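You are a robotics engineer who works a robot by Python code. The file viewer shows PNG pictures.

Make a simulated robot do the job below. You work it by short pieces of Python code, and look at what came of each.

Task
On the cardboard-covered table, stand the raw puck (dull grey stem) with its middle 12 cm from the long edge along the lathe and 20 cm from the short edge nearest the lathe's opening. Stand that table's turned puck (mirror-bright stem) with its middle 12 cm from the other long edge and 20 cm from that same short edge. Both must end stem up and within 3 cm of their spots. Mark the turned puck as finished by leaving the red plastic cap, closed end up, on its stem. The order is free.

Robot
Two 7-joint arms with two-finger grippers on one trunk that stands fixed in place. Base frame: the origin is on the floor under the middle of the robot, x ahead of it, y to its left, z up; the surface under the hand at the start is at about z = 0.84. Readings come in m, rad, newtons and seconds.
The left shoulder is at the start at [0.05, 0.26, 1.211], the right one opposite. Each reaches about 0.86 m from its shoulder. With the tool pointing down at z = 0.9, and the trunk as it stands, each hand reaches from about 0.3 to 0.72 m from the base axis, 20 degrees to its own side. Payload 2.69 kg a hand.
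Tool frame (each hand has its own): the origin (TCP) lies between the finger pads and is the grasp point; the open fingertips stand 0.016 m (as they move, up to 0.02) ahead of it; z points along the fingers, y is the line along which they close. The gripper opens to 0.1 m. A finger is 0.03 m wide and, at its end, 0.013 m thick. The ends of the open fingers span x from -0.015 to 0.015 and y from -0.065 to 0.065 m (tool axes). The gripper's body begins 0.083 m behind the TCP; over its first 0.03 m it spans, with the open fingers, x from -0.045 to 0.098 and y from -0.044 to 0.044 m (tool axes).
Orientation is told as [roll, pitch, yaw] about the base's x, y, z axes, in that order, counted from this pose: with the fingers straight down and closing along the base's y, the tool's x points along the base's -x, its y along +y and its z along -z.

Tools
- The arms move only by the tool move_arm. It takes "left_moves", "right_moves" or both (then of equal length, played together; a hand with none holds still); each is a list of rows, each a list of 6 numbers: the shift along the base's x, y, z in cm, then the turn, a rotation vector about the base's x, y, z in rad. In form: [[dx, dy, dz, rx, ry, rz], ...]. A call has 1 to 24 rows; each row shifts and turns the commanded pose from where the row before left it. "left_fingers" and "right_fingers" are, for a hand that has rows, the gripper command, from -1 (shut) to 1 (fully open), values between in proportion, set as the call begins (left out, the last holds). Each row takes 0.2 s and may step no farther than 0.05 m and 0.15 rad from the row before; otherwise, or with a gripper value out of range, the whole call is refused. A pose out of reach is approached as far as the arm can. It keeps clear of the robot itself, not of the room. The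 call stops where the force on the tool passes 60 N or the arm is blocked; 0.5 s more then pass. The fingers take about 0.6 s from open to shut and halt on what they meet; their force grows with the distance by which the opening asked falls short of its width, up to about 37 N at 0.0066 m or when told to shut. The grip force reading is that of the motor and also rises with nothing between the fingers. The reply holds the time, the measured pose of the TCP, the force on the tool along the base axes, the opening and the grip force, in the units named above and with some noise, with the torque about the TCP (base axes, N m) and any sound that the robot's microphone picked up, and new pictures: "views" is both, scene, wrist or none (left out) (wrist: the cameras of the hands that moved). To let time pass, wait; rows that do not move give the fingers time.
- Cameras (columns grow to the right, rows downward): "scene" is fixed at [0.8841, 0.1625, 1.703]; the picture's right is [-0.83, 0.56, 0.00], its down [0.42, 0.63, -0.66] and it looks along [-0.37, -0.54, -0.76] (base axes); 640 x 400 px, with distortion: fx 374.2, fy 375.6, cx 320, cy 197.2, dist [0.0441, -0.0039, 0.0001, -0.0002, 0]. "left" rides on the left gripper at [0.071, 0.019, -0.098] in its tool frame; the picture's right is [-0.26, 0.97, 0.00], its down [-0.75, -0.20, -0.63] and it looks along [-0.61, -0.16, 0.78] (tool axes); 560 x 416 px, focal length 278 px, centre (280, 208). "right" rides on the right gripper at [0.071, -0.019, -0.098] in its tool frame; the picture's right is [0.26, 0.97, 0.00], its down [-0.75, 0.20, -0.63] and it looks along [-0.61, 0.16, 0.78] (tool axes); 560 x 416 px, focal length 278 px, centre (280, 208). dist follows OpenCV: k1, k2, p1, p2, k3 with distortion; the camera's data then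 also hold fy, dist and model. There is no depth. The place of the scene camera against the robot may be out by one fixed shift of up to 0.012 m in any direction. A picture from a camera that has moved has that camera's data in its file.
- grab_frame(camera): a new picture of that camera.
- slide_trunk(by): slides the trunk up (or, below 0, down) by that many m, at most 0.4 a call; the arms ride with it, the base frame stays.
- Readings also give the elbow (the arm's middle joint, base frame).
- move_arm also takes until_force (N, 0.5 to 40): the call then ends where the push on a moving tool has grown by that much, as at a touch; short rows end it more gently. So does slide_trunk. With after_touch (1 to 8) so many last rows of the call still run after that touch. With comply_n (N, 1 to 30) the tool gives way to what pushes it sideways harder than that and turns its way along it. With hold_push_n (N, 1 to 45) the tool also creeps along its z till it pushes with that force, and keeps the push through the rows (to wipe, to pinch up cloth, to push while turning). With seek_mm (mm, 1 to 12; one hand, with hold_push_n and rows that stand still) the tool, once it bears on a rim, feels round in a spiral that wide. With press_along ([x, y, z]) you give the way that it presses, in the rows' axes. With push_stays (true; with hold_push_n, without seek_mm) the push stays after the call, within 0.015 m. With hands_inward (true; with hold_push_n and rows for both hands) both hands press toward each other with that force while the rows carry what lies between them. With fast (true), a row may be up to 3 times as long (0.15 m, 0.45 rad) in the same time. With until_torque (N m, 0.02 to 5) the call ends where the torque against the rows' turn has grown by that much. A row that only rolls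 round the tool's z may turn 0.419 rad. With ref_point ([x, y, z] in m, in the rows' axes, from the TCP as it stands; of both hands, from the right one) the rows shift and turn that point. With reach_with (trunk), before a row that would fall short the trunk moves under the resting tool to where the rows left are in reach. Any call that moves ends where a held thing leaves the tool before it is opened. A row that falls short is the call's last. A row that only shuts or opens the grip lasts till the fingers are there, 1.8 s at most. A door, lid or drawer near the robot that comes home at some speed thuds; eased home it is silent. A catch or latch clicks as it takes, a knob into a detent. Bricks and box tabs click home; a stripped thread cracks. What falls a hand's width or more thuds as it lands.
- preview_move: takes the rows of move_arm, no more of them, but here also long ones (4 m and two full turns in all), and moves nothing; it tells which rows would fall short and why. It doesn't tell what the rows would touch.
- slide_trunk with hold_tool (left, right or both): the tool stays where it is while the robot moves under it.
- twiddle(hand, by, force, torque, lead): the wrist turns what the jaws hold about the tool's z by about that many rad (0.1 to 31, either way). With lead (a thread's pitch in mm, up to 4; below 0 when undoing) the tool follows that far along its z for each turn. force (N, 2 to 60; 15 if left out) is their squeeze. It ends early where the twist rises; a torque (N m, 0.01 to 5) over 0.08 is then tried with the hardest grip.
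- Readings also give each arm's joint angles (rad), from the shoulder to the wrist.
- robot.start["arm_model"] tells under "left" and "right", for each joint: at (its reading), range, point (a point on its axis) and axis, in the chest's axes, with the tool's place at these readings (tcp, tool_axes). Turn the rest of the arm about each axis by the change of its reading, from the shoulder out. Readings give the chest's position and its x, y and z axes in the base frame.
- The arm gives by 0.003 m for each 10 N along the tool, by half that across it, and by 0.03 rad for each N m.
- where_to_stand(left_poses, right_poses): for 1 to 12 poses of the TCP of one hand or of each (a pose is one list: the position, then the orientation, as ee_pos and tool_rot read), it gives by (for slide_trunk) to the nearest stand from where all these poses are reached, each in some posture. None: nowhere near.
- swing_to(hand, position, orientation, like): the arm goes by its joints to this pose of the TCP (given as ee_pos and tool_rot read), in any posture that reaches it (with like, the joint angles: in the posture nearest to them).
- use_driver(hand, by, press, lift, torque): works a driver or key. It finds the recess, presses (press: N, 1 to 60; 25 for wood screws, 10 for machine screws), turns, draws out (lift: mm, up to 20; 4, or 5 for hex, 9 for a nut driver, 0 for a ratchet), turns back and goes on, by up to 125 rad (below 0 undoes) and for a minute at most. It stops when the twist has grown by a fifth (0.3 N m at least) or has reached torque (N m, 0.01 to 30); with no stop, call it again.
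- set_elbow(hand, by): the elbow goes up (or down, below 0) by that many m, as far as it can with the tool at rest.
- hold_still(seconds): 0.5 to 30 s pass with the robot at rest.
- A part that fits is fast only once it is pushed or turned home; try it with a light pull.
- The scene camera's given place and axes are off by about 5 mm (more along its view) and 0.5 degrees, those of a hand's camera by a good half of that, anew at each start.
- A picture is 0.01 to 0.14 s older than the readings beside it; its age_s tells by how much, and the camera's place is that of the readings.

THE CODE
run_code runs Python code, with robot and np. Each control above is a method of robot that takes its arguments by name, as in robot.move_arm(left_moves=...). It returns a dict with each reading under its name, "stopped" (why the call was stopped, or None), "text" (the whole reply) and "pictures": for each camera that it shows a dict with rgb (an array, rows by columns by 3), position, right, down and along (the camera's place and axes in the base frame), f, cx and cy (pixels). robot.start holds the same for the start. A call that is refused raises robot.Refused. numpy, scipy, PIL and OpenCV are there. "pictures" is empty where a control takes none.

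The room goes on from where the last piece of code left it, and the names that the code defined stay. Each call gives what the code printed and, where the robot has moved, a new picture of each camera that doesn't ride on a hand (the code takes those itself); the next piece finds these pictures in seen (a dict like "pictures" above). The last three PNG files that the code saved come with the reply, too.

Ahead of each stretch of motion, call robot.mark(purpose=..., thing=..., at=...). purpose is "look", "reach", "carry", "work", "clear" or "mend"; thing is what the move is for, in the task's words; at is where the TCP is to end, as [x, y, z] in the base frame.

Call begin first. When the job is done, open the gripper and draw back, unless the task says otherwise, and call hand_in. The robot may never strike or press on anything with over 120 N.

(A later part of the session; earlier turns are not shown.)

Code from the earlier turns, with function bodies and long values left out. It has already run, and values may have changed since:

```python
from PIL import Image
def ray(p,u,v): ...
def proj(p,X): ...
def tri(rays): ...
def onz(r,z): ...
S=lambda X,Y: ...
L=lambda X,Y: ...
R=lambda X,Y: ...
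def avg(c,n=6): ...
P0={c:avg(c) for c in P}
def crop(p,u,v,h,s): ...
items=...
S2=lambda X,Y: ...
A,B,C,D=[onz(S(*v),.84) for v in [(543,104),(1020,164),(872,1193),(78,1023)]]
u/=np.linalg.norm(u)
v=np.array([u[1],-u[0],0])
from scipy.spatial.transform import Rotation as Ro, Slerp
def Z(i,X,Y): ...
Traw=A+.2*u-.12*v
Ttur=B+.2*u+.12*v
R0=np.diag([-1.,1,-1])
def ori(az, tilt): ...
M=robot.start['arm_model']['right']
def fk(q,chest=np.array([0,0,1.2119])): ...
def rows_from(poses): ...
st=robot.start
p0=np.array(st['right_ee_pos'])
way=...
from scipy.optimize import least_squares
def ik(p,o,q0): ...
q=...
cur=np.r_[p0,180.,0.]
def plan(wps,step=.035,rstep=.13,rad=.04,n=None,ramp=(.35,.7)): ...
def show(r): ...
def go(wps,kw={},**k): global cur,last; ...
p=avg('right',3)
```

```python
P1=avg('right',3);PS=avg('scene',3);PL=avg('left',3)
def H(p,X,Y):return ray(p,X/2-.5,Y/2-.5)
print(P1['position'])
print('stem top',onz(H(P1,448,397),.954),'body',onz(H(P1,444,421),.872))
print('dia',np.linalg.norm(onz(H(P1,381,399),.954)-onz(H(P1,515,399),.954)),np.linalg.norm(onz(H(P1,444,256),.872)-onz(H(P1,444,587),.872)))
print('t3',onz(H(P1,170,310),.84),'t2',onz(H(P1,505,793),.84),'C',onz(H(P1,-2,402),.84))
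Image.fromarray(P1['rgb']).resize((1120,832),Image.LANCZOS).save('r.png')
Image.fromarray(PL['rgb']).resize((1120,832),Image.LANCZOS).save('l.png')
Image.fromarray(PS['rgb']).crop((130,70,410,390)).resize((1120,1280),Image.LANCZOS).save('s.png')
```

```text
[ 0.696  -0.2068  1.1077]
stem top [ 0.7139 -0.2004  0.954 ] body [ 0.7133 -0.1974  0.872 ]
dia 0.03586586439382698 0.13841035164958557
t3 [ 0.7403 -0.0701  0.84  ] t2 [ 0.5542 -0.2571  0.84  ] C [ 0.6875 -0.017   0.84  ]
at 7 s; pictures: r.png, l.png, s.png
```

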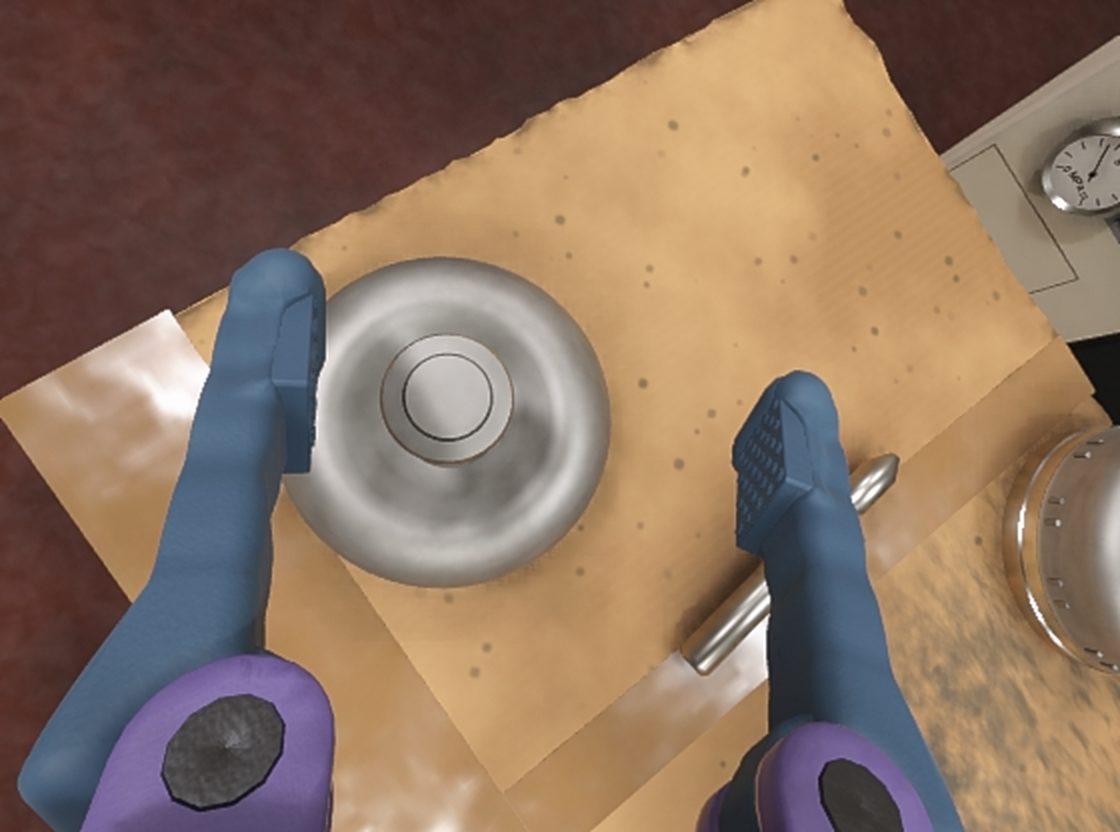

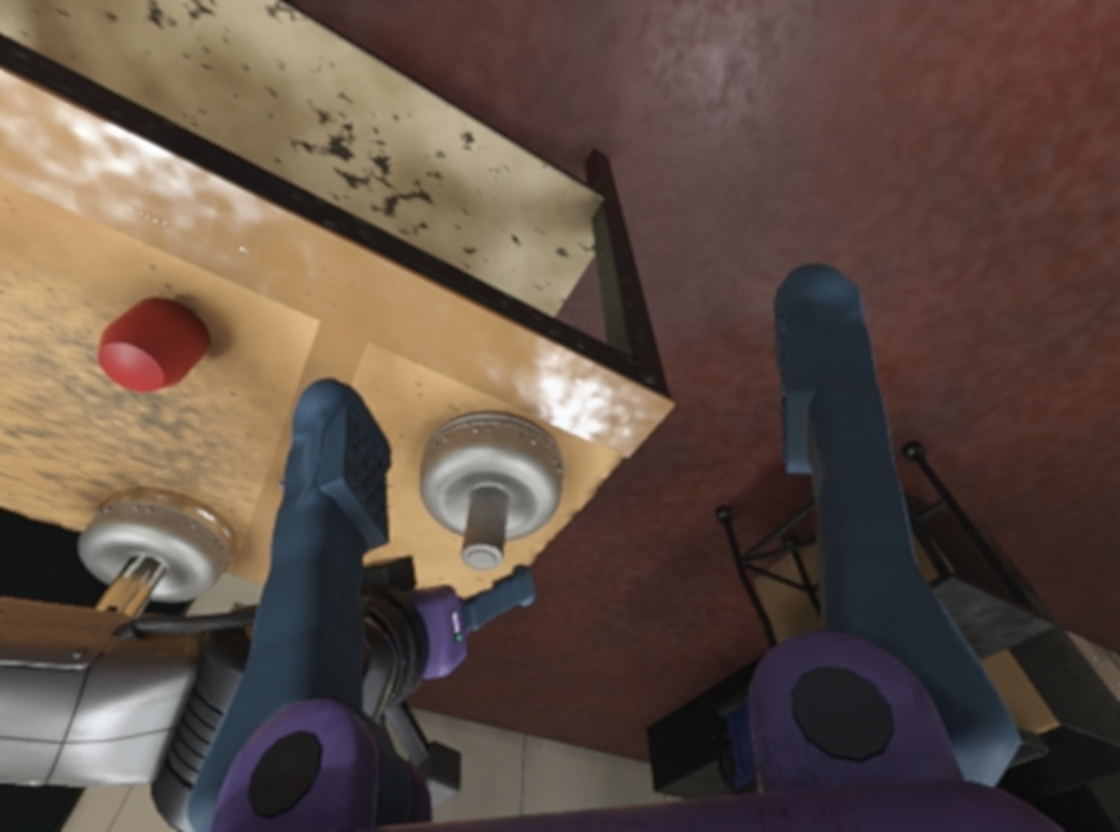

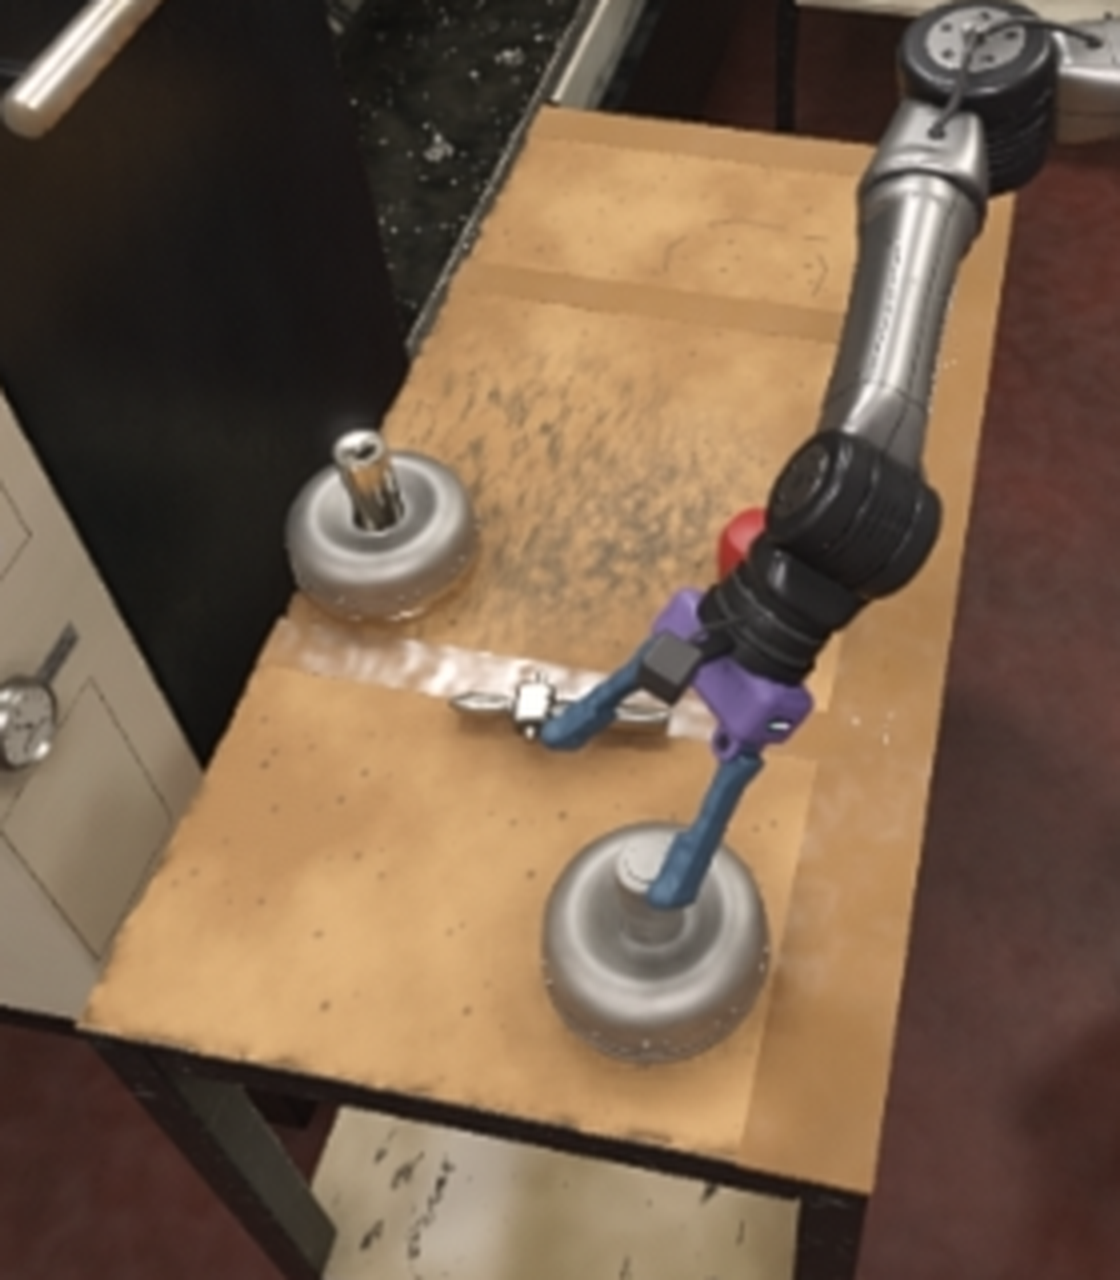

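```python
def sp(X,Y):return(130+X/4-.5,70+Y/4-.5)
def hp(X,Y):return(X/2-.5,Y/2-.5)
def zp(i,X,Y):
    c,uu,vv=items[i];return (c,P0[c],(uu-40+(X-(i%3)*480)/6-.5,vv-40+(Y-(i//3)*480)/6-.5))
s_=lambda X,Y:('scene',P0['scene'],sp(X,Y));l_=lambda X,Y,p=P0['left']:('left',p,hp(X,Y));r_=lambda X,Y,p=P0['right']:('right',p,hp(X,Y))
obs={'C':[s_(872,1193),l_(675,404),r_(-2,402,P1)],'D':[s_(78,1023),l_(464,637),r_(477,659)],
't1':[s_(828,710),l_(320,321),r_(631,427)],'t2':[s_(815,762),l_(367,343),r_(651,456),r_(505,793,P1)],'t3':[s_(738,1152),l_(628,457),r_(733,583),r_(170,310,P1)],'t4':[s_(897,351),r_(373,30)],
'cap':[zp(2,1203,198),zp(5,1127,790),zp(8,1194,1270)],'raw0':[zp(0,217,137),zp(3,215,914),zp(6,257,1372)],'tur':[zp(1,688,130),zp(4,575,918),zp(7,618,1385)],
'raw':[s_(646,863),l_(482,555,PL),r_(448,397,P1)],'d1':[s_(325,1005),r_(673,125,P1)],'d2':[s_(319,934),r_(745,171,P1)],'d3':[s_(467,1011),r_(560,220,P1)],'d4':[s_(530,874),r_(643,384,P1)],'d5':[s_(563,815),r_(679,464,P1)],'pan':[s_(96,955),r_(995,146,P1)]}
ci={'scene':0,'left':1,'right':2}
def corr(c,p,x=None):
    x=(CAL if x is None else x)[6*ci[c]:6*ci[c]+6]
    Rm=np.c_[p['right'],p['down'],p['along']];q=dict(p)
    q['position']=p['position']+Rm@x[:3];Rn=Rm@Ro.from_rotvec(x[3:]).as_matrix()
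    q['right'],q['down'],q['along']=Rn.T;return q
flat=['C','D','t1','t2','t3','t4','d1','d2','d3','d4','d5']
def bundle():
    global CAL,X3
    names=list(obs);X0=np.array([tri([ray(p,*uv) for c,p,uv in obs[n]])[0] for n in names])
    sig=np.r_[[.008]*3,[.009]*3,([.002]*3+[.005]*3)*2]
    def f(x):
        X=x[19:].reshape(-1,3);r=[x[:18]/sig]
        for n,Xi in zip(names,X):
            for c,p,uv in obs[n]: r.append((proj(corr(c,p,x),Xi)[0]-uv)/.6)
            if n in flat:r.append([(Xi[2]-x[18])/.0005])
        return np.concatenate(r)
    s=least_squares(f,np.r_[np.zeros(18),.84,X0.ravel()],loss='soft_l1',x_scale=.003)
    CAL=s.x[:18];X3=dict(zip(names,s.x[19:].reshape(-1,3)))
    print(CAL.reshape(3,6),'table z',s.x[18],'rms',np.sqrt(np.mean(s.fun**2)))
    for n in names:print(n,X3[n])
bundle()
cs=corr('scene',P0['scene'])
print([onz(ray(cs,*sp(*q)),X3['t1'][2]) for q in [(543,104),(1020,164)]])
```

```text
[[-0.0004  0.0019  0.0091  0.0054 -0.0001 -0.0013]
 [ 0.0005  0.0003 -0.0016 -0.0049 -0.0039  0.0006]
 [ 0.0029  0.0001  0.0014 -0.0028  0.0012 -0.0021]] table z 0.8469040470741951 rms 5.632209531105554
C [ 0.6872 -0.0259  0.8466]
D [ 1.0101 -0.3539  0.8468]
t1 [ 0.5302 -0.287   0.8468]
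t2 [ 0.5583 -0.2593  0.8472]
t3 [ 0.7385 -0.078   0.8471]
t4 [ 0.275  -0.5433  0.8469]
cap [ 0.5069 -0.4067  0.8999]
raw0 [ 0.767  -0.2253  0.9578]
tur [ 0.7172 -0.572   0.9628]
raw [ 0.7137 -0.2039  0.9555]
d1 [ 0.8895 -0.2832  0.8469]
d2 [ 0.8761 -0.3263  0.847 ]
d3 [ 0.8232 -0.2347  0.8469]
d4 [ 0.7521 -0.2907  0.8469]
d5 [ 0.7165 -0.3157  0.8469]
pan [ 0.9622 -0.5057  0.8195]
[array([ 0.3507, -1.0193,  0.8468]), array([ 0.0242, -0.6835,  0.8468])]
at 7 s; pictures: none, as the robot has not moved
```

```python
def resid():
    for n in obs: print(n,[(proj(corr(c,p),X3[n])[0]-uv).round(1).tolist() for c,p,uv in obs[n]])
resid()
obs.pop('pan');bundle();resid()
cs=corr('scene',P0['scene'])
print([onz(ray(cs,*sp(*q)),X3['t1'][2]) for q in [(543,104),(1020,164)]])
```

```text
C [[-0.3, -0.8], [-0.1, 0.3], [-0.3, -0.0]]
D [[0.0, 0.0], [-0.5, 0.2], [0.4, 0.3]]
t1 [[-0.4, 0.1], [-0.3, -0.1], [0.4, 0.3]]
t2 [[0.2, -0.6], [0.3, -0.2], [-1.2, -0.9], [-0.2, -0.2]]
t3 [[-0.1, 2.1], [-0.1, -0.3], [0.2, 0.5], [0.2, 0.2]]
t4 [[0.1, -0.1], [-0.0, 0.0]]
cap [[-0.4, -0.1], [-0.0, -0.1], [0.1, 0.1]]
raw0 [[-0.0, -0.4], [0.4, 0.2], [-0.0, -0.4]]
tur [[0.3, 0.3], [0.1, 0.2], [-0.2, -0.1]]
raw [[0.2, 0.1], [0.1, 0.1], [0.1, 0.0]]
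d1 [[0.3, 0.3], [0.2, -0.0]]
d2 [[-0.0, 0.4], [0.1, 0.1]]
d3 [[0.1, 0.0], [0.0, -0.0]]
d4 [[0.3, 0.1], [0.1, -0.1]]
d5 [[-0.1, 0.2], [0.0, 0.1]]
pan [[-0.1, -36.0], [-0.3, -0.1]]
[[-0.0018  0.0009  0.0086  0.0039  0.0009 -0.0036]
 [ 0.0005  0.0002 -0.0016 -0.0043 -0.0029  0.0004]
 [ 0.0021  0.0001  0.0014 -0.0023  0.0029 -0.0016]] table z 0.8462228026163768 rms 0.5916594661368414
C [ 0.6874 -0.0253  0.8459]
D [ 1.0106 -0.3531  0.8461]
t1 [ 0.5303 -0.2868  0.8462]
t2 [ 0.5582 -0.2589  0.8466]
t3 [ 0.7387 -0.0774  0.8464]
t4 [ 0.275  -0.5436  0.8462]
cap [ 0.5071 -0.4068  0.8992]
raw0 [ 0.7675 -0.225   0.9572]
tur [ 0.7179 -0.5722  0.9618]
raw [ 0.7138 -0.2034  0.9551]
d1 [ 0.8902 -0.2831  0.8462]
d2 [ 0.8768 -0.3263  0.8463]
d3 [ 0.8237 -0.2344  0.8462]
d4 [ 0.7523 -0.2905  0.8462]
d5 [ 0.7167 -0.3156  0.8462]
C [[-0.4, -0.6], [-0.1, 0.3], [-0.3, 0.0]]
D [[0.0, -0.0], [-0.5, 0.2], [0.5, 0.4]]
t1 [[-0.4, 0.1], [-0.3, -0.1], [0.4, 0.3]]
t2 [[0.3, -0.6], [0.3, -0.3], [-1.1, -1.0], [-0.1, -0.3]]
t3 [[-0.2, 2.2], [-0.1, -0.3], [0.2, 0.4], [0.2, 0.2]]
t4 [[0.2, -0.2], [-0.0, 0.1]]
cap [[-0.4, -0.1], [-0.0, -0.1], [0.1, 0.0]]
raw0 [[-0.0, -0.3], [0.3, 0.2], [-0.0, -0.4]]
tur [[0.3, 0.2], [0.1, 0.2], [-0.2, -0.0]]
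raw [[0.4, 0.2], [0.1, 0.1], [0.1, 0.0]]
d1 [[0.1, 0.2], [0.1, -0.0]]
d2 [[-0.2, 0.2], [0.0, 0.1]]
d3 [[0.0, -0.1], [-0.0, -0.0]]
d4 [[0.3, -0.0], [0.1, -0.1]]
d5 [[-0.1, 0.1], [-0.0, 0.1]]
[array([ 0.3523, -1.018 ,  0.8462]), array([ 0.0245, -0.684 ,  0.8462])]
at 7 s; pictures: none, as the robot has not moved
```

```python
A=np.array([.3523,-1.018,.846]);B=np.array([.0245,-.684,.846])
Traw=A+.2*u-.12*v;Ttur=B+.2*u+.12*v;print(Traw,Ttur)
robot.mark(purpose='reach',thing='raw puck',at=[.7135,-.2025,.930])
r=go([[.7135,-.2025,.96,0,45],[.7135,-.2025,.930,0,45]],step=.022,rad=.02,kw=dict(right_fingers=.6))
def snap(n=2):
    p=avg('right',n);Image.fromarray(p['rgb']).resize((1120,832),Image.LANCZOS).save('r.png');return p
P2=snap();print(proj(corr('right',P2),X3['raw'])*2+1)
```

```text
[ 0.4093 -0.7918  0.846 ] [ 0.2509 -0.6278  0.846 ]
5 every row is in reach
{'stopped': None, 'time_s': 8.3, 'right_ee_pos': [0.7124, -0.2035, 0.9304], 'right_tool_rot': [-0.002, 0.785, 3.14], 'right_ft_force': [-0.3, -0.3, -0.1], 'right_torque': [-0.02, -0.02, 0.0], 'right_gripper_width': 0.08, 'right_gripper_force': 0.2, 'right_joint angles': [1.325, 0.541, -1.585, 1.318, -2.442, 0.904, 1.105], 'right_elbow': [0.3345, -0.4143, 1.1394], "right joints allow a turn about the tool's z of": [2.443, -4.712], 'chest position': [-0.0, 0.0003, 1.2104]}
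["right joints allow a turn about the tool's z of: [2.443, -4.712]"]
[[569.1615 372.1066]]
at 8 s; pictures: scene, r.png
```

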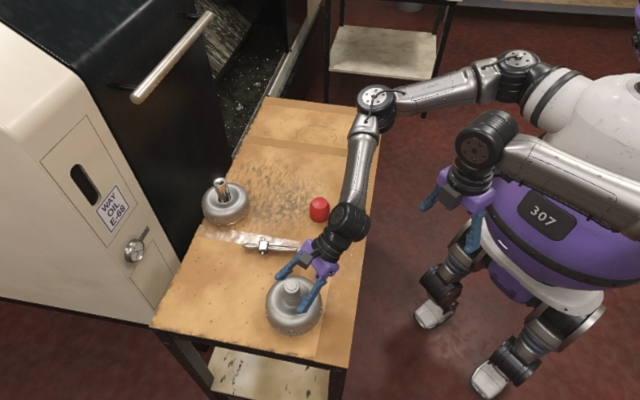

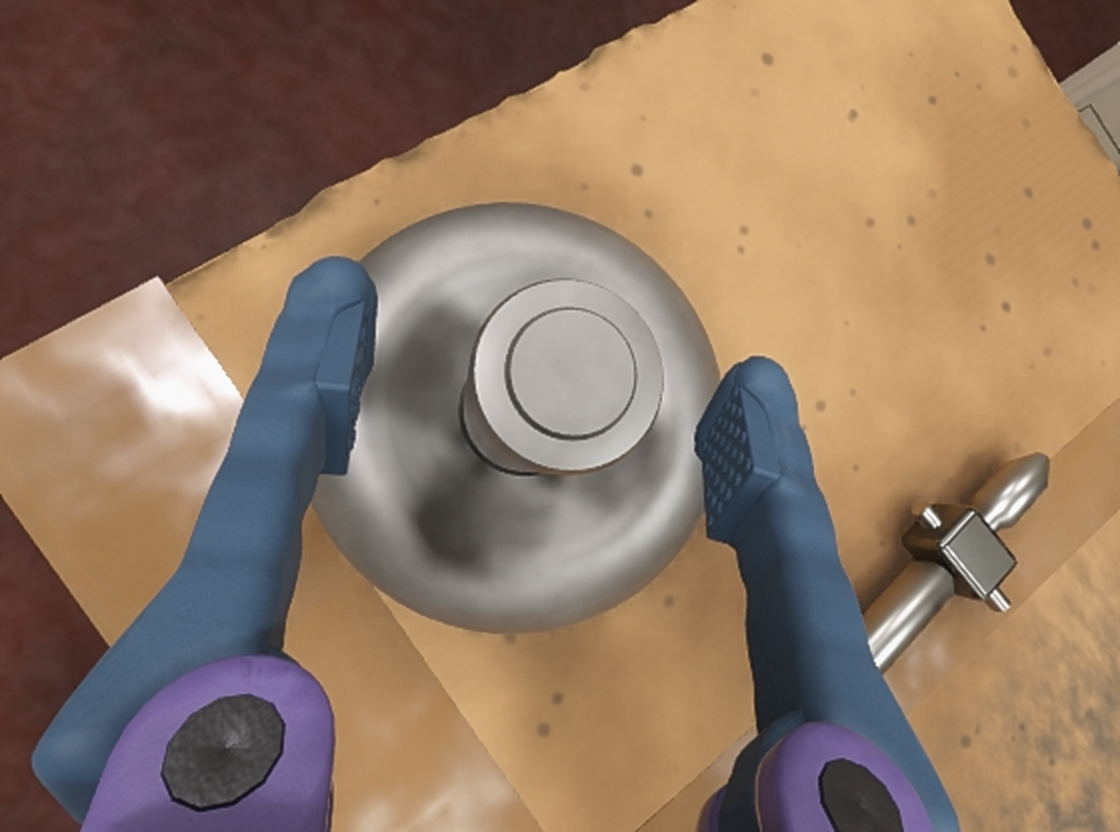

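```python
r=robot.move_arm(right_moves=[[0]*6],right_fingers=-1);show(r)
assert .028<r['right_gripper_width']<.04
robot.mark(purpose='carry',thing='raw puck',at=[Traw[0],Traw[1],.930])
r=go([[.7135,-.2025,.965,0,45],[.705,-.218,1.0,-1,45]],step=.025,rad=.02)
P3=snap()
```

```text
{'stopped': None, 'time_s': 9.5, 'right_ee_pos': [0.7122, -0.2033, 0.9303], 'right_tool_rot': [-0.003, 0.785, 3.14], 'right_ft_force': [0.8, -0.4, 1.0], 'right_mean force': [0.06, 0.26, -0.06], 'right_torque': [0.02, 0.02, 0.02], 'right_gripper_width': 0.0357, 'right_gripper_force': 36.1, 'right_joint angles': [1.325, 0.541, -1.583, 1.318, -2.442, 0.904, 1.105], 'right_elbow': [0.3345, -0.4143, 1.1394], "right joints allow a turn about the tool's z of": [2.443, -4.712], 'chest position': [-0.0, 0.0003, 1.2104]}
["right joints allow a turn about the tool's z of: [2.443, -4.712]"]
5 every row is in reach
{'stopped': None, 'time_s': 11.6, 'right_ee_pos': [0.7051, -0.2177, 1.0007], 'right_tool_rot': [-0.001, 0.777, 3.129], 'right_ft_force': [0.6, 0.4, -7.8], 'right_torque': [0.01, 0.04, 0.01], 'right_gripper_width': 0.0357, 'right_gripper_force': 36.7, 'right_joint angles': [1.438, 0.62, -1.555, 1.435, -2.327, 1.016, 1.047], 'right_elbow': [0.3253, -0.4341, 1.1728], "right joints allow a turn about the tool's z of": [2.443, -4.538], 'chest position': [0.0014, 0.0002, 1.2095]}
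["right joints allow a turn about the tool's z of: [2.443, -4.538]"]
at 12 s; pictures: scene, r.png
```

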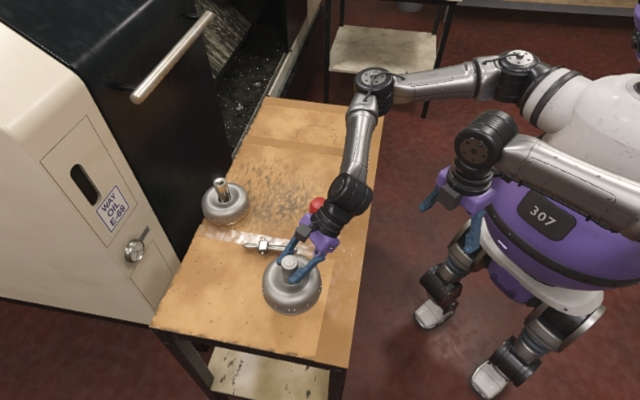

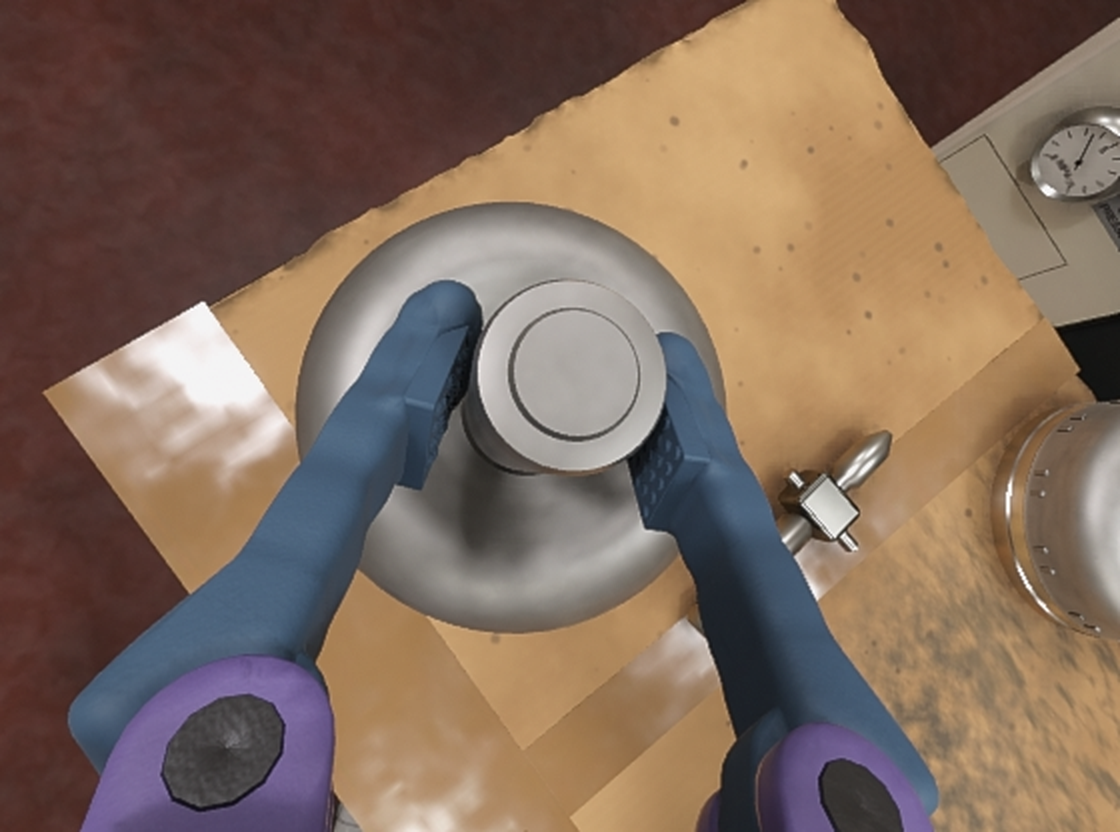

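```python
r=go([[.635,-.36,1.025,-12,45],[.46,-.70,1.01,-42,45],[Traw[0],Traw[1],.975,-50,45]],step=.04,rad=.08)
P4=snap(3)
```

```text
19 every row is in reach
{'stopped': None, 'time_s': 15.9, 'right_ee_pos': [0.41, -0.7902, 0.9766], 'right_tool_rot': [-0.001, 0.782, 2.271], 'right_ft_force': [-0.4, -0.3, -8.0], 'right_torque': [0.01, 0.02, -0.01], 'right_gripper_width': 0.0357, 'right_gripper_force': 37.5, 'right_joint angles': [1.332, 1.716, -1.637, 1.492, -2.197, 0.723, 1.033], 'right_elbow': [0.0249, -0.5864, 1.2151], "right joints allow a turn about the tool's z of": [1.92, -4.014], 'chest position': [0.0011, -0.0015, 1.2115]}
["right joints allow a turn about the tool's z of: [1.92, -4.014]"]
at 16 s; pictures: scene, r.png
```

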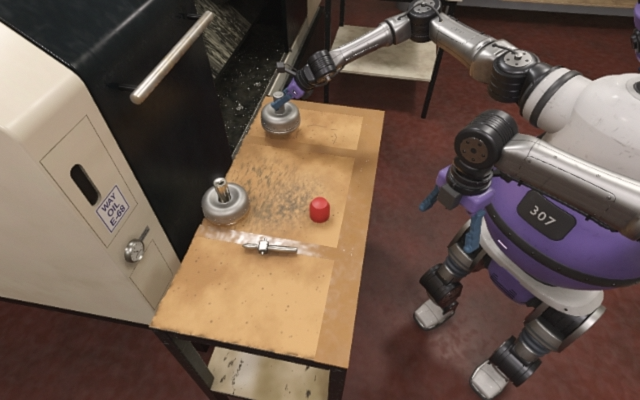

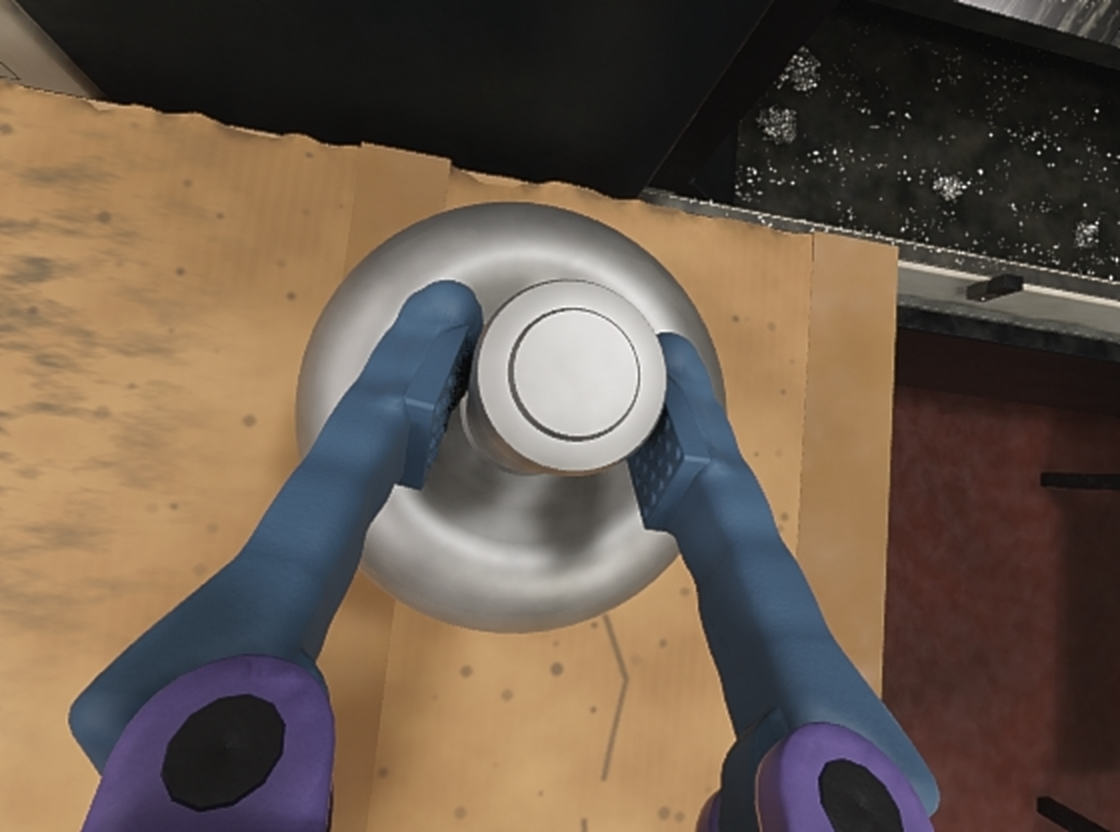

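```python
obs['A']=[s_(543,104),r_(898,247,P4)];flat.append('A')
obs['raw'].append(r_(569,374,P2))
obs['t3']=obs['t3'][1:]+[r_(160,277,P2),r_(205,302,P3)]
obs['C']=obs['C'][:2]+[r_(45,391,P3)]
for n,q in dict(d1=(767,59),d2=(852,116),d3=(637,170)).items(): obs[n].append(r_(*q,P2))
bundle()
zt=X3['t1'][2];c4=corr('right',P4);cs=corr('scene',P0['scene'])
A=X3['A'];B=onz(ray(cs,*sp(1020,164)),zt);print(B)
for q in [(898,247),(882,690),(362,143),(450,159),(813,234),(10,83),(560,183)]:
    X=onz(H(c4,*q),zt);print(q,X,(cur[:3]-X)@u,(cur[:3]-X)@v)
```

```text
[[-0.0013 -0.0012  0.0041  0.001   0.     -0.0063]
 [ 0.0011 -0.0004 -0.0034 -0.0025 -0.0003 -0.0004]
 [ 0.0007 -0.0014  0.0014 -0.0028  0.0057 -0.0013]] table z 0.8438585132654866 rms 0.56384239433501
C [ 0.6869 -0.022   0.8439]
D [ 1.0136 -0.3521  0.8437]
t1 [ 0.5303 -0.2865  0.8438]
t2 [ 0.5582 -0.2584  0.8443]
t3 [ 0.7397 -0.0754  0.8438]
t4 [ 0.2745 -0.5445  0.8438]
cap [ 0.5071 -0.4071  0.8973]
raw0 [ 0.7687 -0.224   0.9555]
tur [ 0.7195 -0.5731  0.9595]
raw [ 0.715  -0.2022  0.9537]
d1 [ 0.8927 -0.2823  0.8438]
d2 [ 0.8793 -0.3261  0.8439]
d3 [ 0.8258 -0.2335  0.8439]
d4 [ 0.754  -0.2903  0.8438]
d5 [ 0.718  -0.3156  0.8439]
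A [ 0.3543 -1.0195  0.8439]
[ 0.0237 -0.6862  0.8438]
(898, 247) [ 0.3543 -1.0195  0.8438] 0.19963962028106097 -0.12252199728439012
(882, 690) [ 0.1897 -0.858   0.8438] 0.20225221488960266 0.10811958518155046
(362, 143) [ 0.5501 -0.8216  0.8438] -0.07876256999542404 -0.12045594680754745
(450, 159) [ 0.5229 -0.8498  0.8438] -0.039608968936097715 -0.12126189272540118
(813, 234) [ 0.389  -0.9818  0.8438] 0.14848407712496464 -0.12025095441999968
(10, 83) [ 0.644  -0.7216  0.8438] -0.21581517892003424 -0.11595030094807335
(560, 183) [ 0.4852 -0.8861  0.8438] 0.012748144837832797 -0.12034919450083939
at 16 s; pictures: none, as the robot has not moved
```

```python
r=go([[Traw[0],Traw[1],.929,-50,45]],step=.018,ramp=(.25,.6))
if r['right_ft_force'][2]>-3:
    robot.mark(purpose='clear',thing='raw puck',at=[Traw[0]-.01,Traw[1]+.015,1.0])
    r=robot.move_arm(right_moves=[[0]*6],right_fingers=.6);show(r)
P5=snap()
```

```text
5 every row is in reach
{'stopped': None, 'time_s': 17.2, 'right_ee_pos': [0.4083, -0.7918, 0.9321], 'right_tool_rot': [-0.003, 0.782, 2.269], 'right_ft_force': [0.1, -0.6, -8.4], 'right_torque': [0.04, 0.0, 0.06], 'right_gripper_width': 0.0357, 'right_gripper_force': 36.8, 'right_joint angles': [1.267, 1.667, -1.714, 1.443, -2.278, 0.611, 1.173], 'right_elbow': [0.0361, -0.5883, 1.2105], "right joints allow a turn about the tool's z of": [1.745, -4.189], 'chest position': [0.001, -0.0016, 1.2115]}
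["right joints allow a turn about the tool's z of: [1.745, -4.189]"]
at 17 s; pictures: scene, r.png
```

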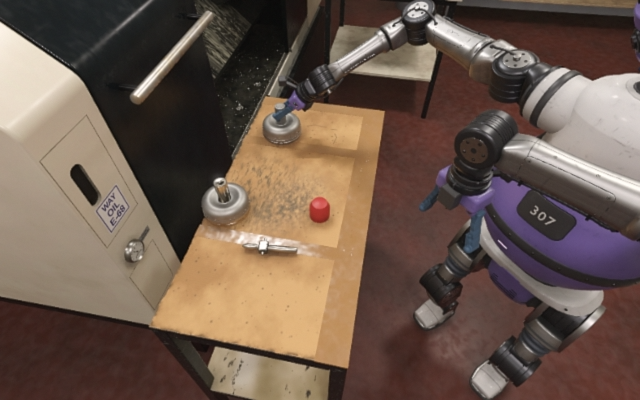

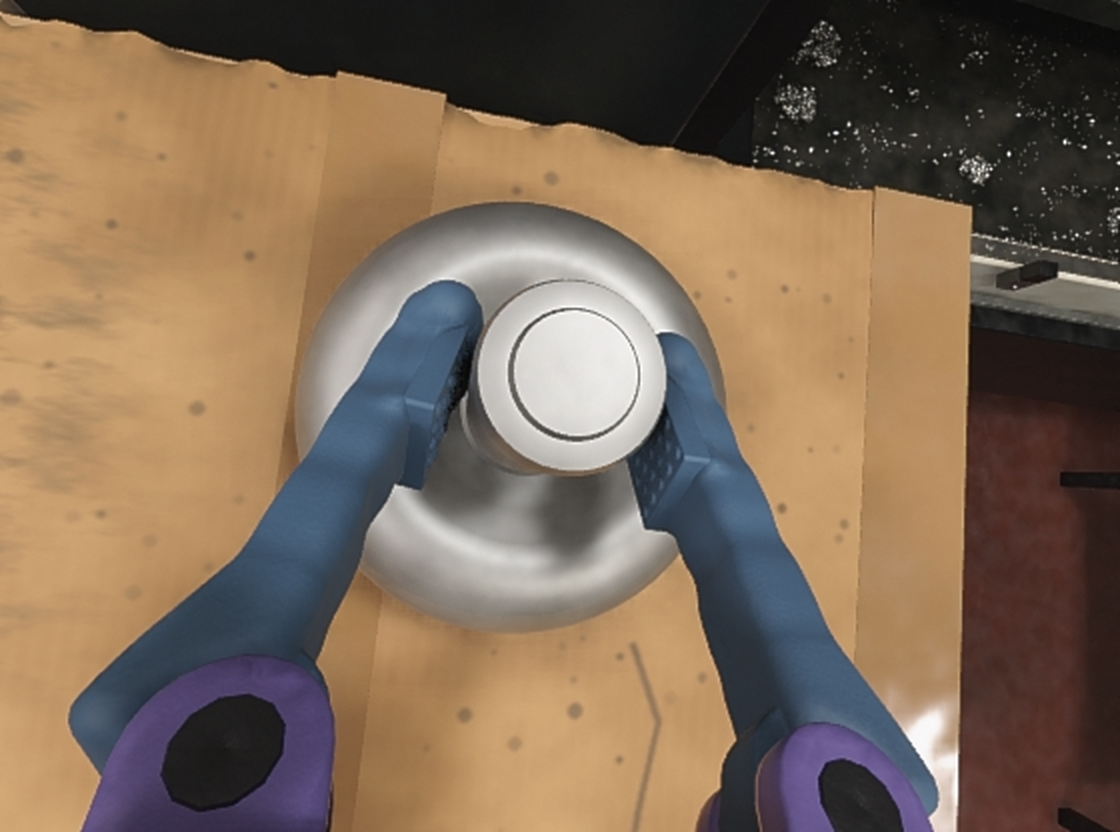

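```python
r=robot.move_arm(right_moves=[[0,0,-.15,0,0,0]]*6,until_force=5);show(r)
if r['right_ft_force'][2]>-4:
    robot.mark(purpose='clear',thing='raw puck',at=[Traw[0],Traw[1]+.01,1.0])
    r=robot.move_arm(right_moves=[[0]*6],right_fingers=.7);show(r)
cur[:3]=r['right_ee_pos']
P5=snap()
```

```text
{'stopped': "stopped in row 3 (right hand): the force on the tool changed by as much as was asked; the commanded pose now lies on the row's line, as far along as the tool got", 'time_s': 18.4, 'right_ee_pos': [0.4084, -0.7913, 0.9318], 'right_tool_rot': [-0.003, 0.782, 2.269], 'right_ft_force': [-0.3, 0.2, -5.1], 'right_torque': [0.06, -0.03, 0.04], 'right_gripper_width': 0.0357, 'right_gripper_force': 36.8, 'right_joint angles': [1.264, 1.667, -1.712, 1.443, -2.281, 0.607, 1.176], 'right_elbow': [0.0361, -0.5883, 1.2105], "right joints allow a turn about the tool's z of": [1.745, -4.189], 'chest position': [0.0008, -0.0011, 1.2114]}
["right joints allow a turn about the tool's z of: [1.745, -4.189]", "stopped in row 3 (right hand): the force on the tool changed by as much as was asked; the commanded pose now lies on the row's line, as far along as the tool got"]
at 18 s; pictures: scene, r.png
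```

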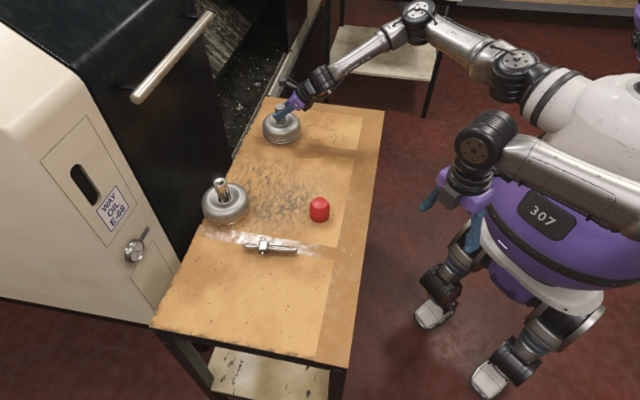

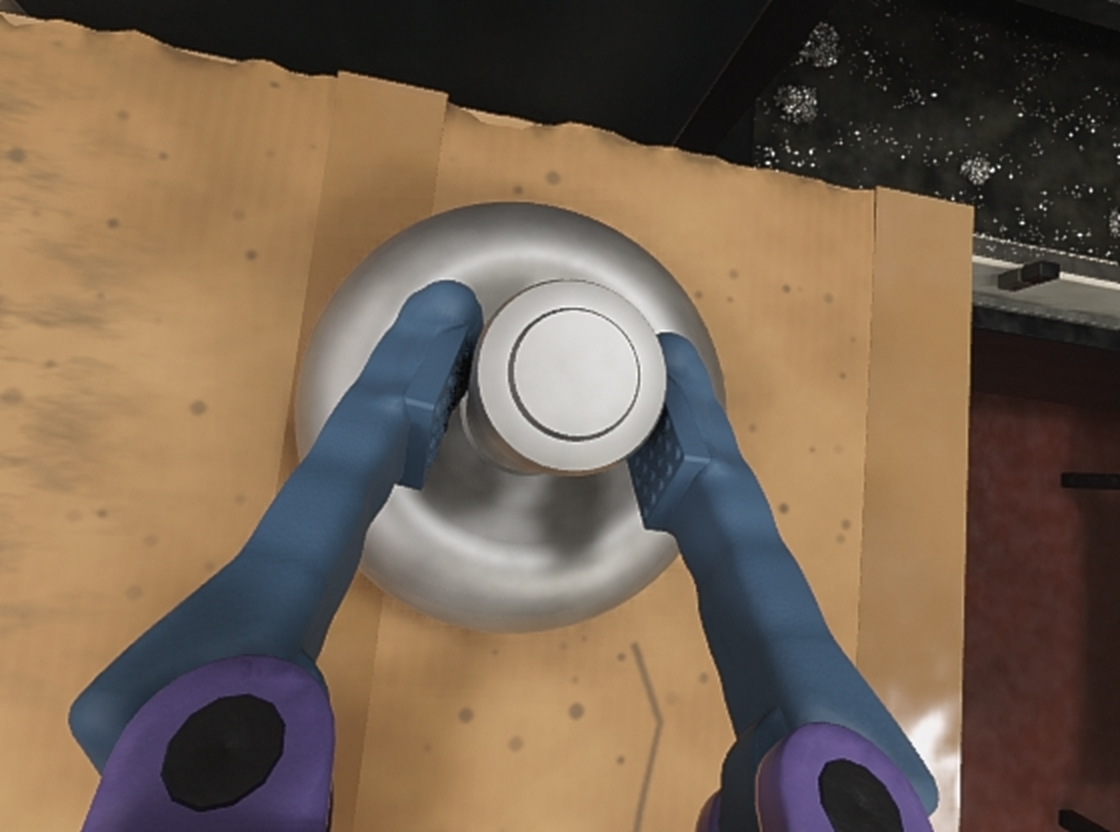

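```python
robot.mark(purpose='clear',thing='raw puck',at=[.408,-.791,.932])
r=robot.move_arm(right_moves=[[0]*6],right_fingers=.7);show(r)
robot.mark(purpose='reach',thing='turned puck',at=[.7195,-.573,.932])
r=go([[.405,-.785,1.012,-50,45],[.62,-.60,1.012,-31,45],[.695,-.562,.995,-25,45]],step=.04,rad=.035)
P6=snap(3);print(proj(corr('right',P6),X3['tur'])*2+1)
```

```text
{'stopped': None, 'time_s': 19.9, 'right_ee_pos': [0.4089, -0.7913, 0.929], 'right_tool_rot': [-0.003, 0.784, 2.269], 'right_ft_force': [1.1, 0.0, -0.4], 'right_mean force': [0.04, 0.04, -0.78], 'right_torque': [-0.01, 0.02, -0.03], 'right_gripper_width': 0.085, 'right_gripper_force': 0.0, 'right_joint angles': [1.26, 1.662, -1.714, 1.436, -2.279, 0.602, 1.178], 'right_elbow': [0.04, -0.5884, 1.2108], "right joints allow a turn about the tool's z of": [1.745, -4.189], 'chest position': [-0.0009, -0.0001, 1.2107]}
["right joints allow a turn about the tool's z of: [1.745, -4.189]"]
13 every row is in reach
{'stopped': None, 'time_s': 23.0, 'right_ee_pos': [0.6966, -0.5622, 0.9921], 'right_tool_rot': [-0.007, 0.784, 2.696], 'right_ft_force': [0.1, 0.9, 0.2], 'right_torque': [0.0, 0.0, -0.01], 'right_gripper_width': 0.085, 'right_gripper_force': 0.1, 'right_joint angles': [1.377, 0.979, -1.478, 1.11, -2.175, 0.84, 0.81], 'right_elbow': [0.2487, -0.5256, 1.1736], "right joints allow a turn about the tool's z of": [2.269, -4.014], 'chest position': [-0.0009, -0.0002, 1.2104]}
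["right joints allow a turn about the tool's z of: [2.269, -4.014]"]
[[548.7193 324.3904]]
at 23 s; pictures: scene, r.png
```

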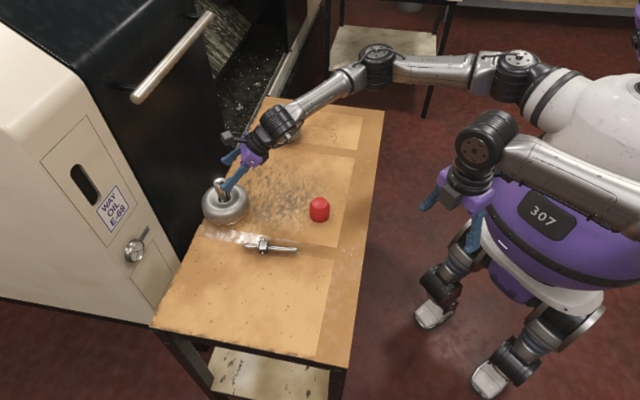

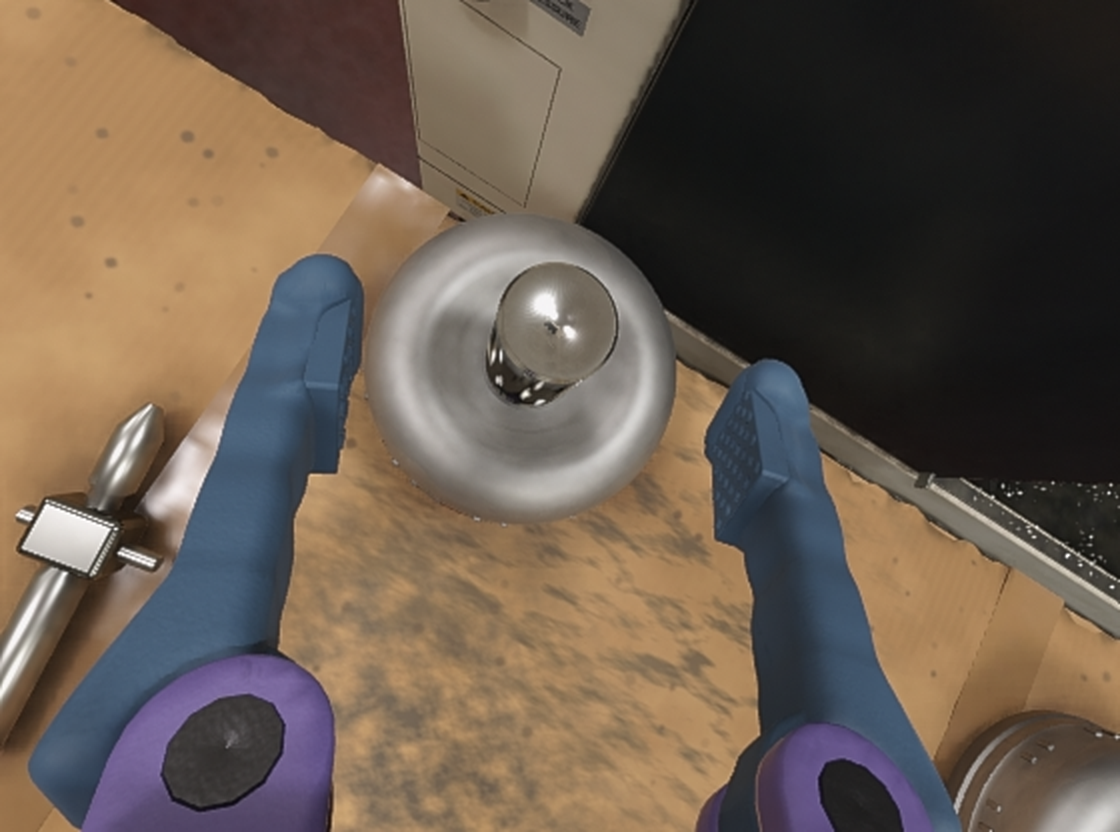

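```python
obs['tur'].append(r_(557,323,P6));bundle()
X=onz(H(corr('right',P6),557,323),X3['tur'][2]);print(X)
print('held raw top rel. TCP',onz(H(corr('right',P3),572,374),1.0007+.0235)-[.7051,-.2177,1.0007])
g=X-0.001*np.array([.906,-.423,0])
r=go([[g[0]-.004,g[1]+.002,.96,-25,45],[g[0],g[1],.934,-25,45]],step=.022,rad=.02)
P7=snap()
```

```text
[[-0.0011 -0.0021  0.0016  0.0004 -0.0002 -0.0064]
 [ 0.0018 -0.0004 -0.0048 -0.0026 -0.0004  0.0003]
 [ 0.0002 -0.0018  0.0008 -0.0031  0.0065 -0.0007]] table z 0.8437209098485661 rms 0.5878500757070098
C [ 0.6872 -0.0212  0.8437]
D [ 1.0148 -0.3522  0.8435]
t1 [ 0.53   -0.2864  0.8437]
t2 [ 0.558  -0.2579  0.8441]
t3 [ 0.7402 -0.0746  0.8437]
t4 [ 0.274  -0.5449  0.8437]
cap [ 0.5067 -0.4074  0.8971]
raw0 [ 0.7692 -0.2239  0.9555]
tur [ 0.7201 -0.5753  0.9589]
raw [ 0.7153 -0.2016  0.9541]
d1 [ 0.8935 -0.2822  0.8437]
d2 [ 0.8801 -0.3261  0.8437]
d3 [ 0.8264 -0.2332  0.8437]
d4 [ 0.7543 -0.2901  0.8437]
d5 [ 0.7183 -0.3154  0.8437]
A [ 0.3545 -1.0201  0.8437]
[ 0.7201 -0.5754  0.9589]
held raw top rel. TCP [0.0016 0.0024 0.0235]
5 every row is in reach
{'stopped': None, 'time_s': 24.3, 'right_ee_pos': [0.7206, -0.5769, 0.9308], 'right_tool_rot': [-0.007, 0.785, 2.702], 'right_ft_force': [0.9, 0.2, 0.2], 'right_torque': [0.0, -0.03, -0.01], 'right_gripper_width': 0.085, 'right_gripper_force': 0.1, 'right_joint angles': [1.293, 0.836, -1.499, 0.82, -2.093, 0.661, 0.695], 'right_elbow': [0.2787, -0.4922, 1.1476], "right joints allow a turn about the tool's z of": [2.443, -3.84], 'chest position': [0.0005, 0.0009, 1.2116]}
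["right joints allow a turn about the tool's z of: [2.443, -3.84]"]
at 24 s; pictures: scene, r.png
```

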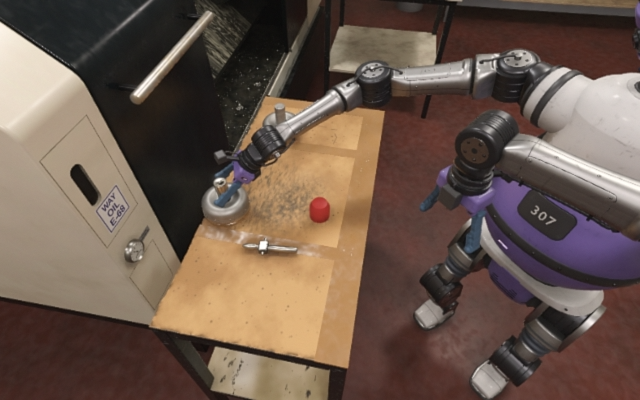

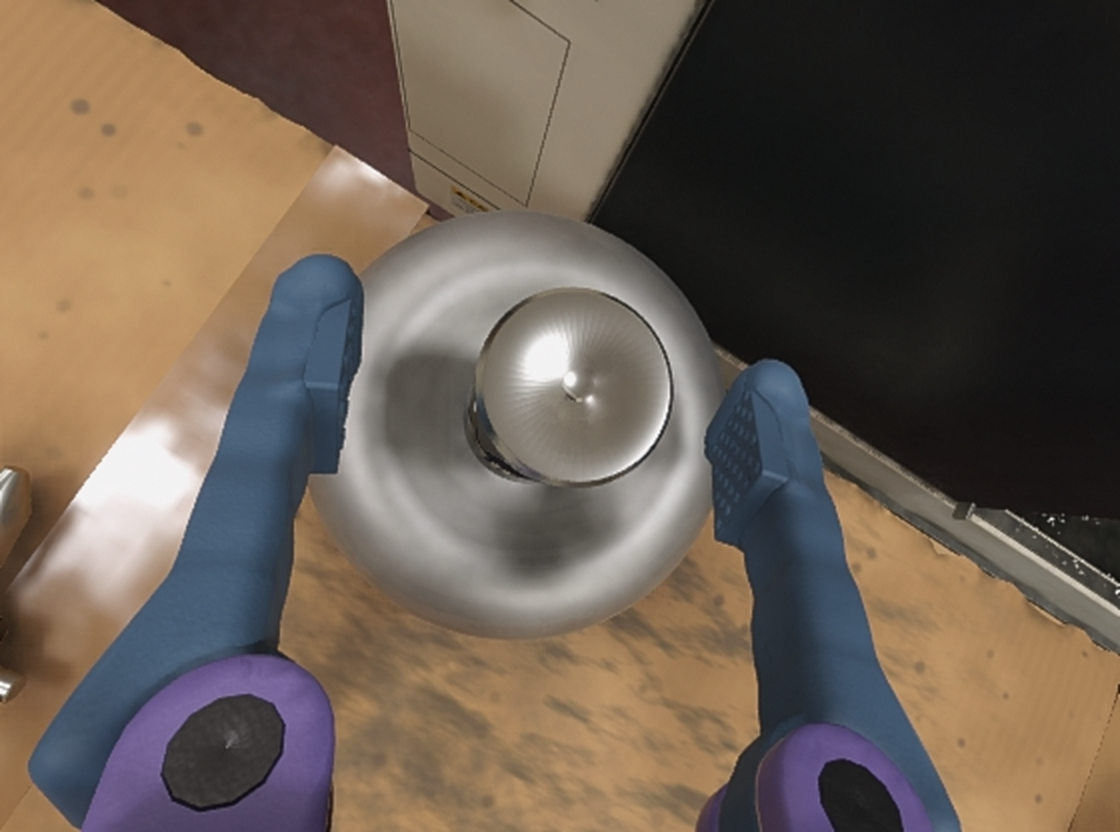

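```python
zt=X3['t1'][2];cs=corr('scene',P0['scene']);A=X3['A'];B=onz(ray(cs,*sp(1020,164)),zt)
Ttur=B+.2*u+.12*v;print(B,Ttur)
r=robot.move_arm(right_moves=[[0]*6],right_fingers=-1);show(r)
assert .028<r['right_gripper_width']<.04
robot.mark(purpose='carry',thing='turned puck',at=[Ttur[0],Ttur[1],.931])
r=go([[cur[0]-.003,cur[1],.985,-25,45],[.33,-.62,.985,-52,45],[Ttur[0],Ttur[1],.96,-58,45]],step=.036,rad=.03)
P8=snap(3)
```

```text
[ 0.0228 -0.6868  0.8437] [ 0.2491 -0.6306  0.8437]
{'stopped': None, 'time_s': 25.6, 'right_ee_pos': [0.7204, -0.5774, 0.9307], 'right_tool_rot': [-0.005, 0.784, 2.703], 'right_ft_force': [0.4, 0.0, 0.9], 'right_mean force': [-0.43, -0.16, -0.09], 'right_torque': [0.01, 0.09, 0.08], 'right_gripper_width': 0.0355, 'right_gripper_force': 36.8, 'right_joint angles': [1.293, 0.836, -1.499, 0.82, -2.094, 0.661, 0.695], 'right_elbow': [0.2787, -0.4922, 1.1476], "right joints allow a turn about the tool's z of": [2.443, -3.84], 'chest position': [0.0004, 0.0009, 1.2116]}
["right joints allow a turn about the tool's z of: [2.443, -3.84]"]
17 every row is in reach
{'stopped': None, 'time_s': 29.7, 'right_ee_pos': [0.2515, -0.6323, 0.9575], 'right_tool_rot': [0.001, 0.785, 2.127], 'right_ft_force': [-1.1, 0.7, -8.0], 'right_torque': [0.03, 0.0, -0.02], 'right_gripper_width': 0.0355, 'right_gripper_force': 37.1, 'right_joint angles': [1.239, 2.138, -1.801, 2.316, -2.716, 1.0, 1.721], 'right_elbow': [-0.1045, -0.5493, 1.259], "right joints allow a turn about the tool's z of": [2.094, -5.236], 'chest position': [-0.001, -0.0008, 1.2108]}
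["right joints allow a turn about the tool's z of: [2.094, -5.236]"]
at 30 s; pictures: scene, r.png
```

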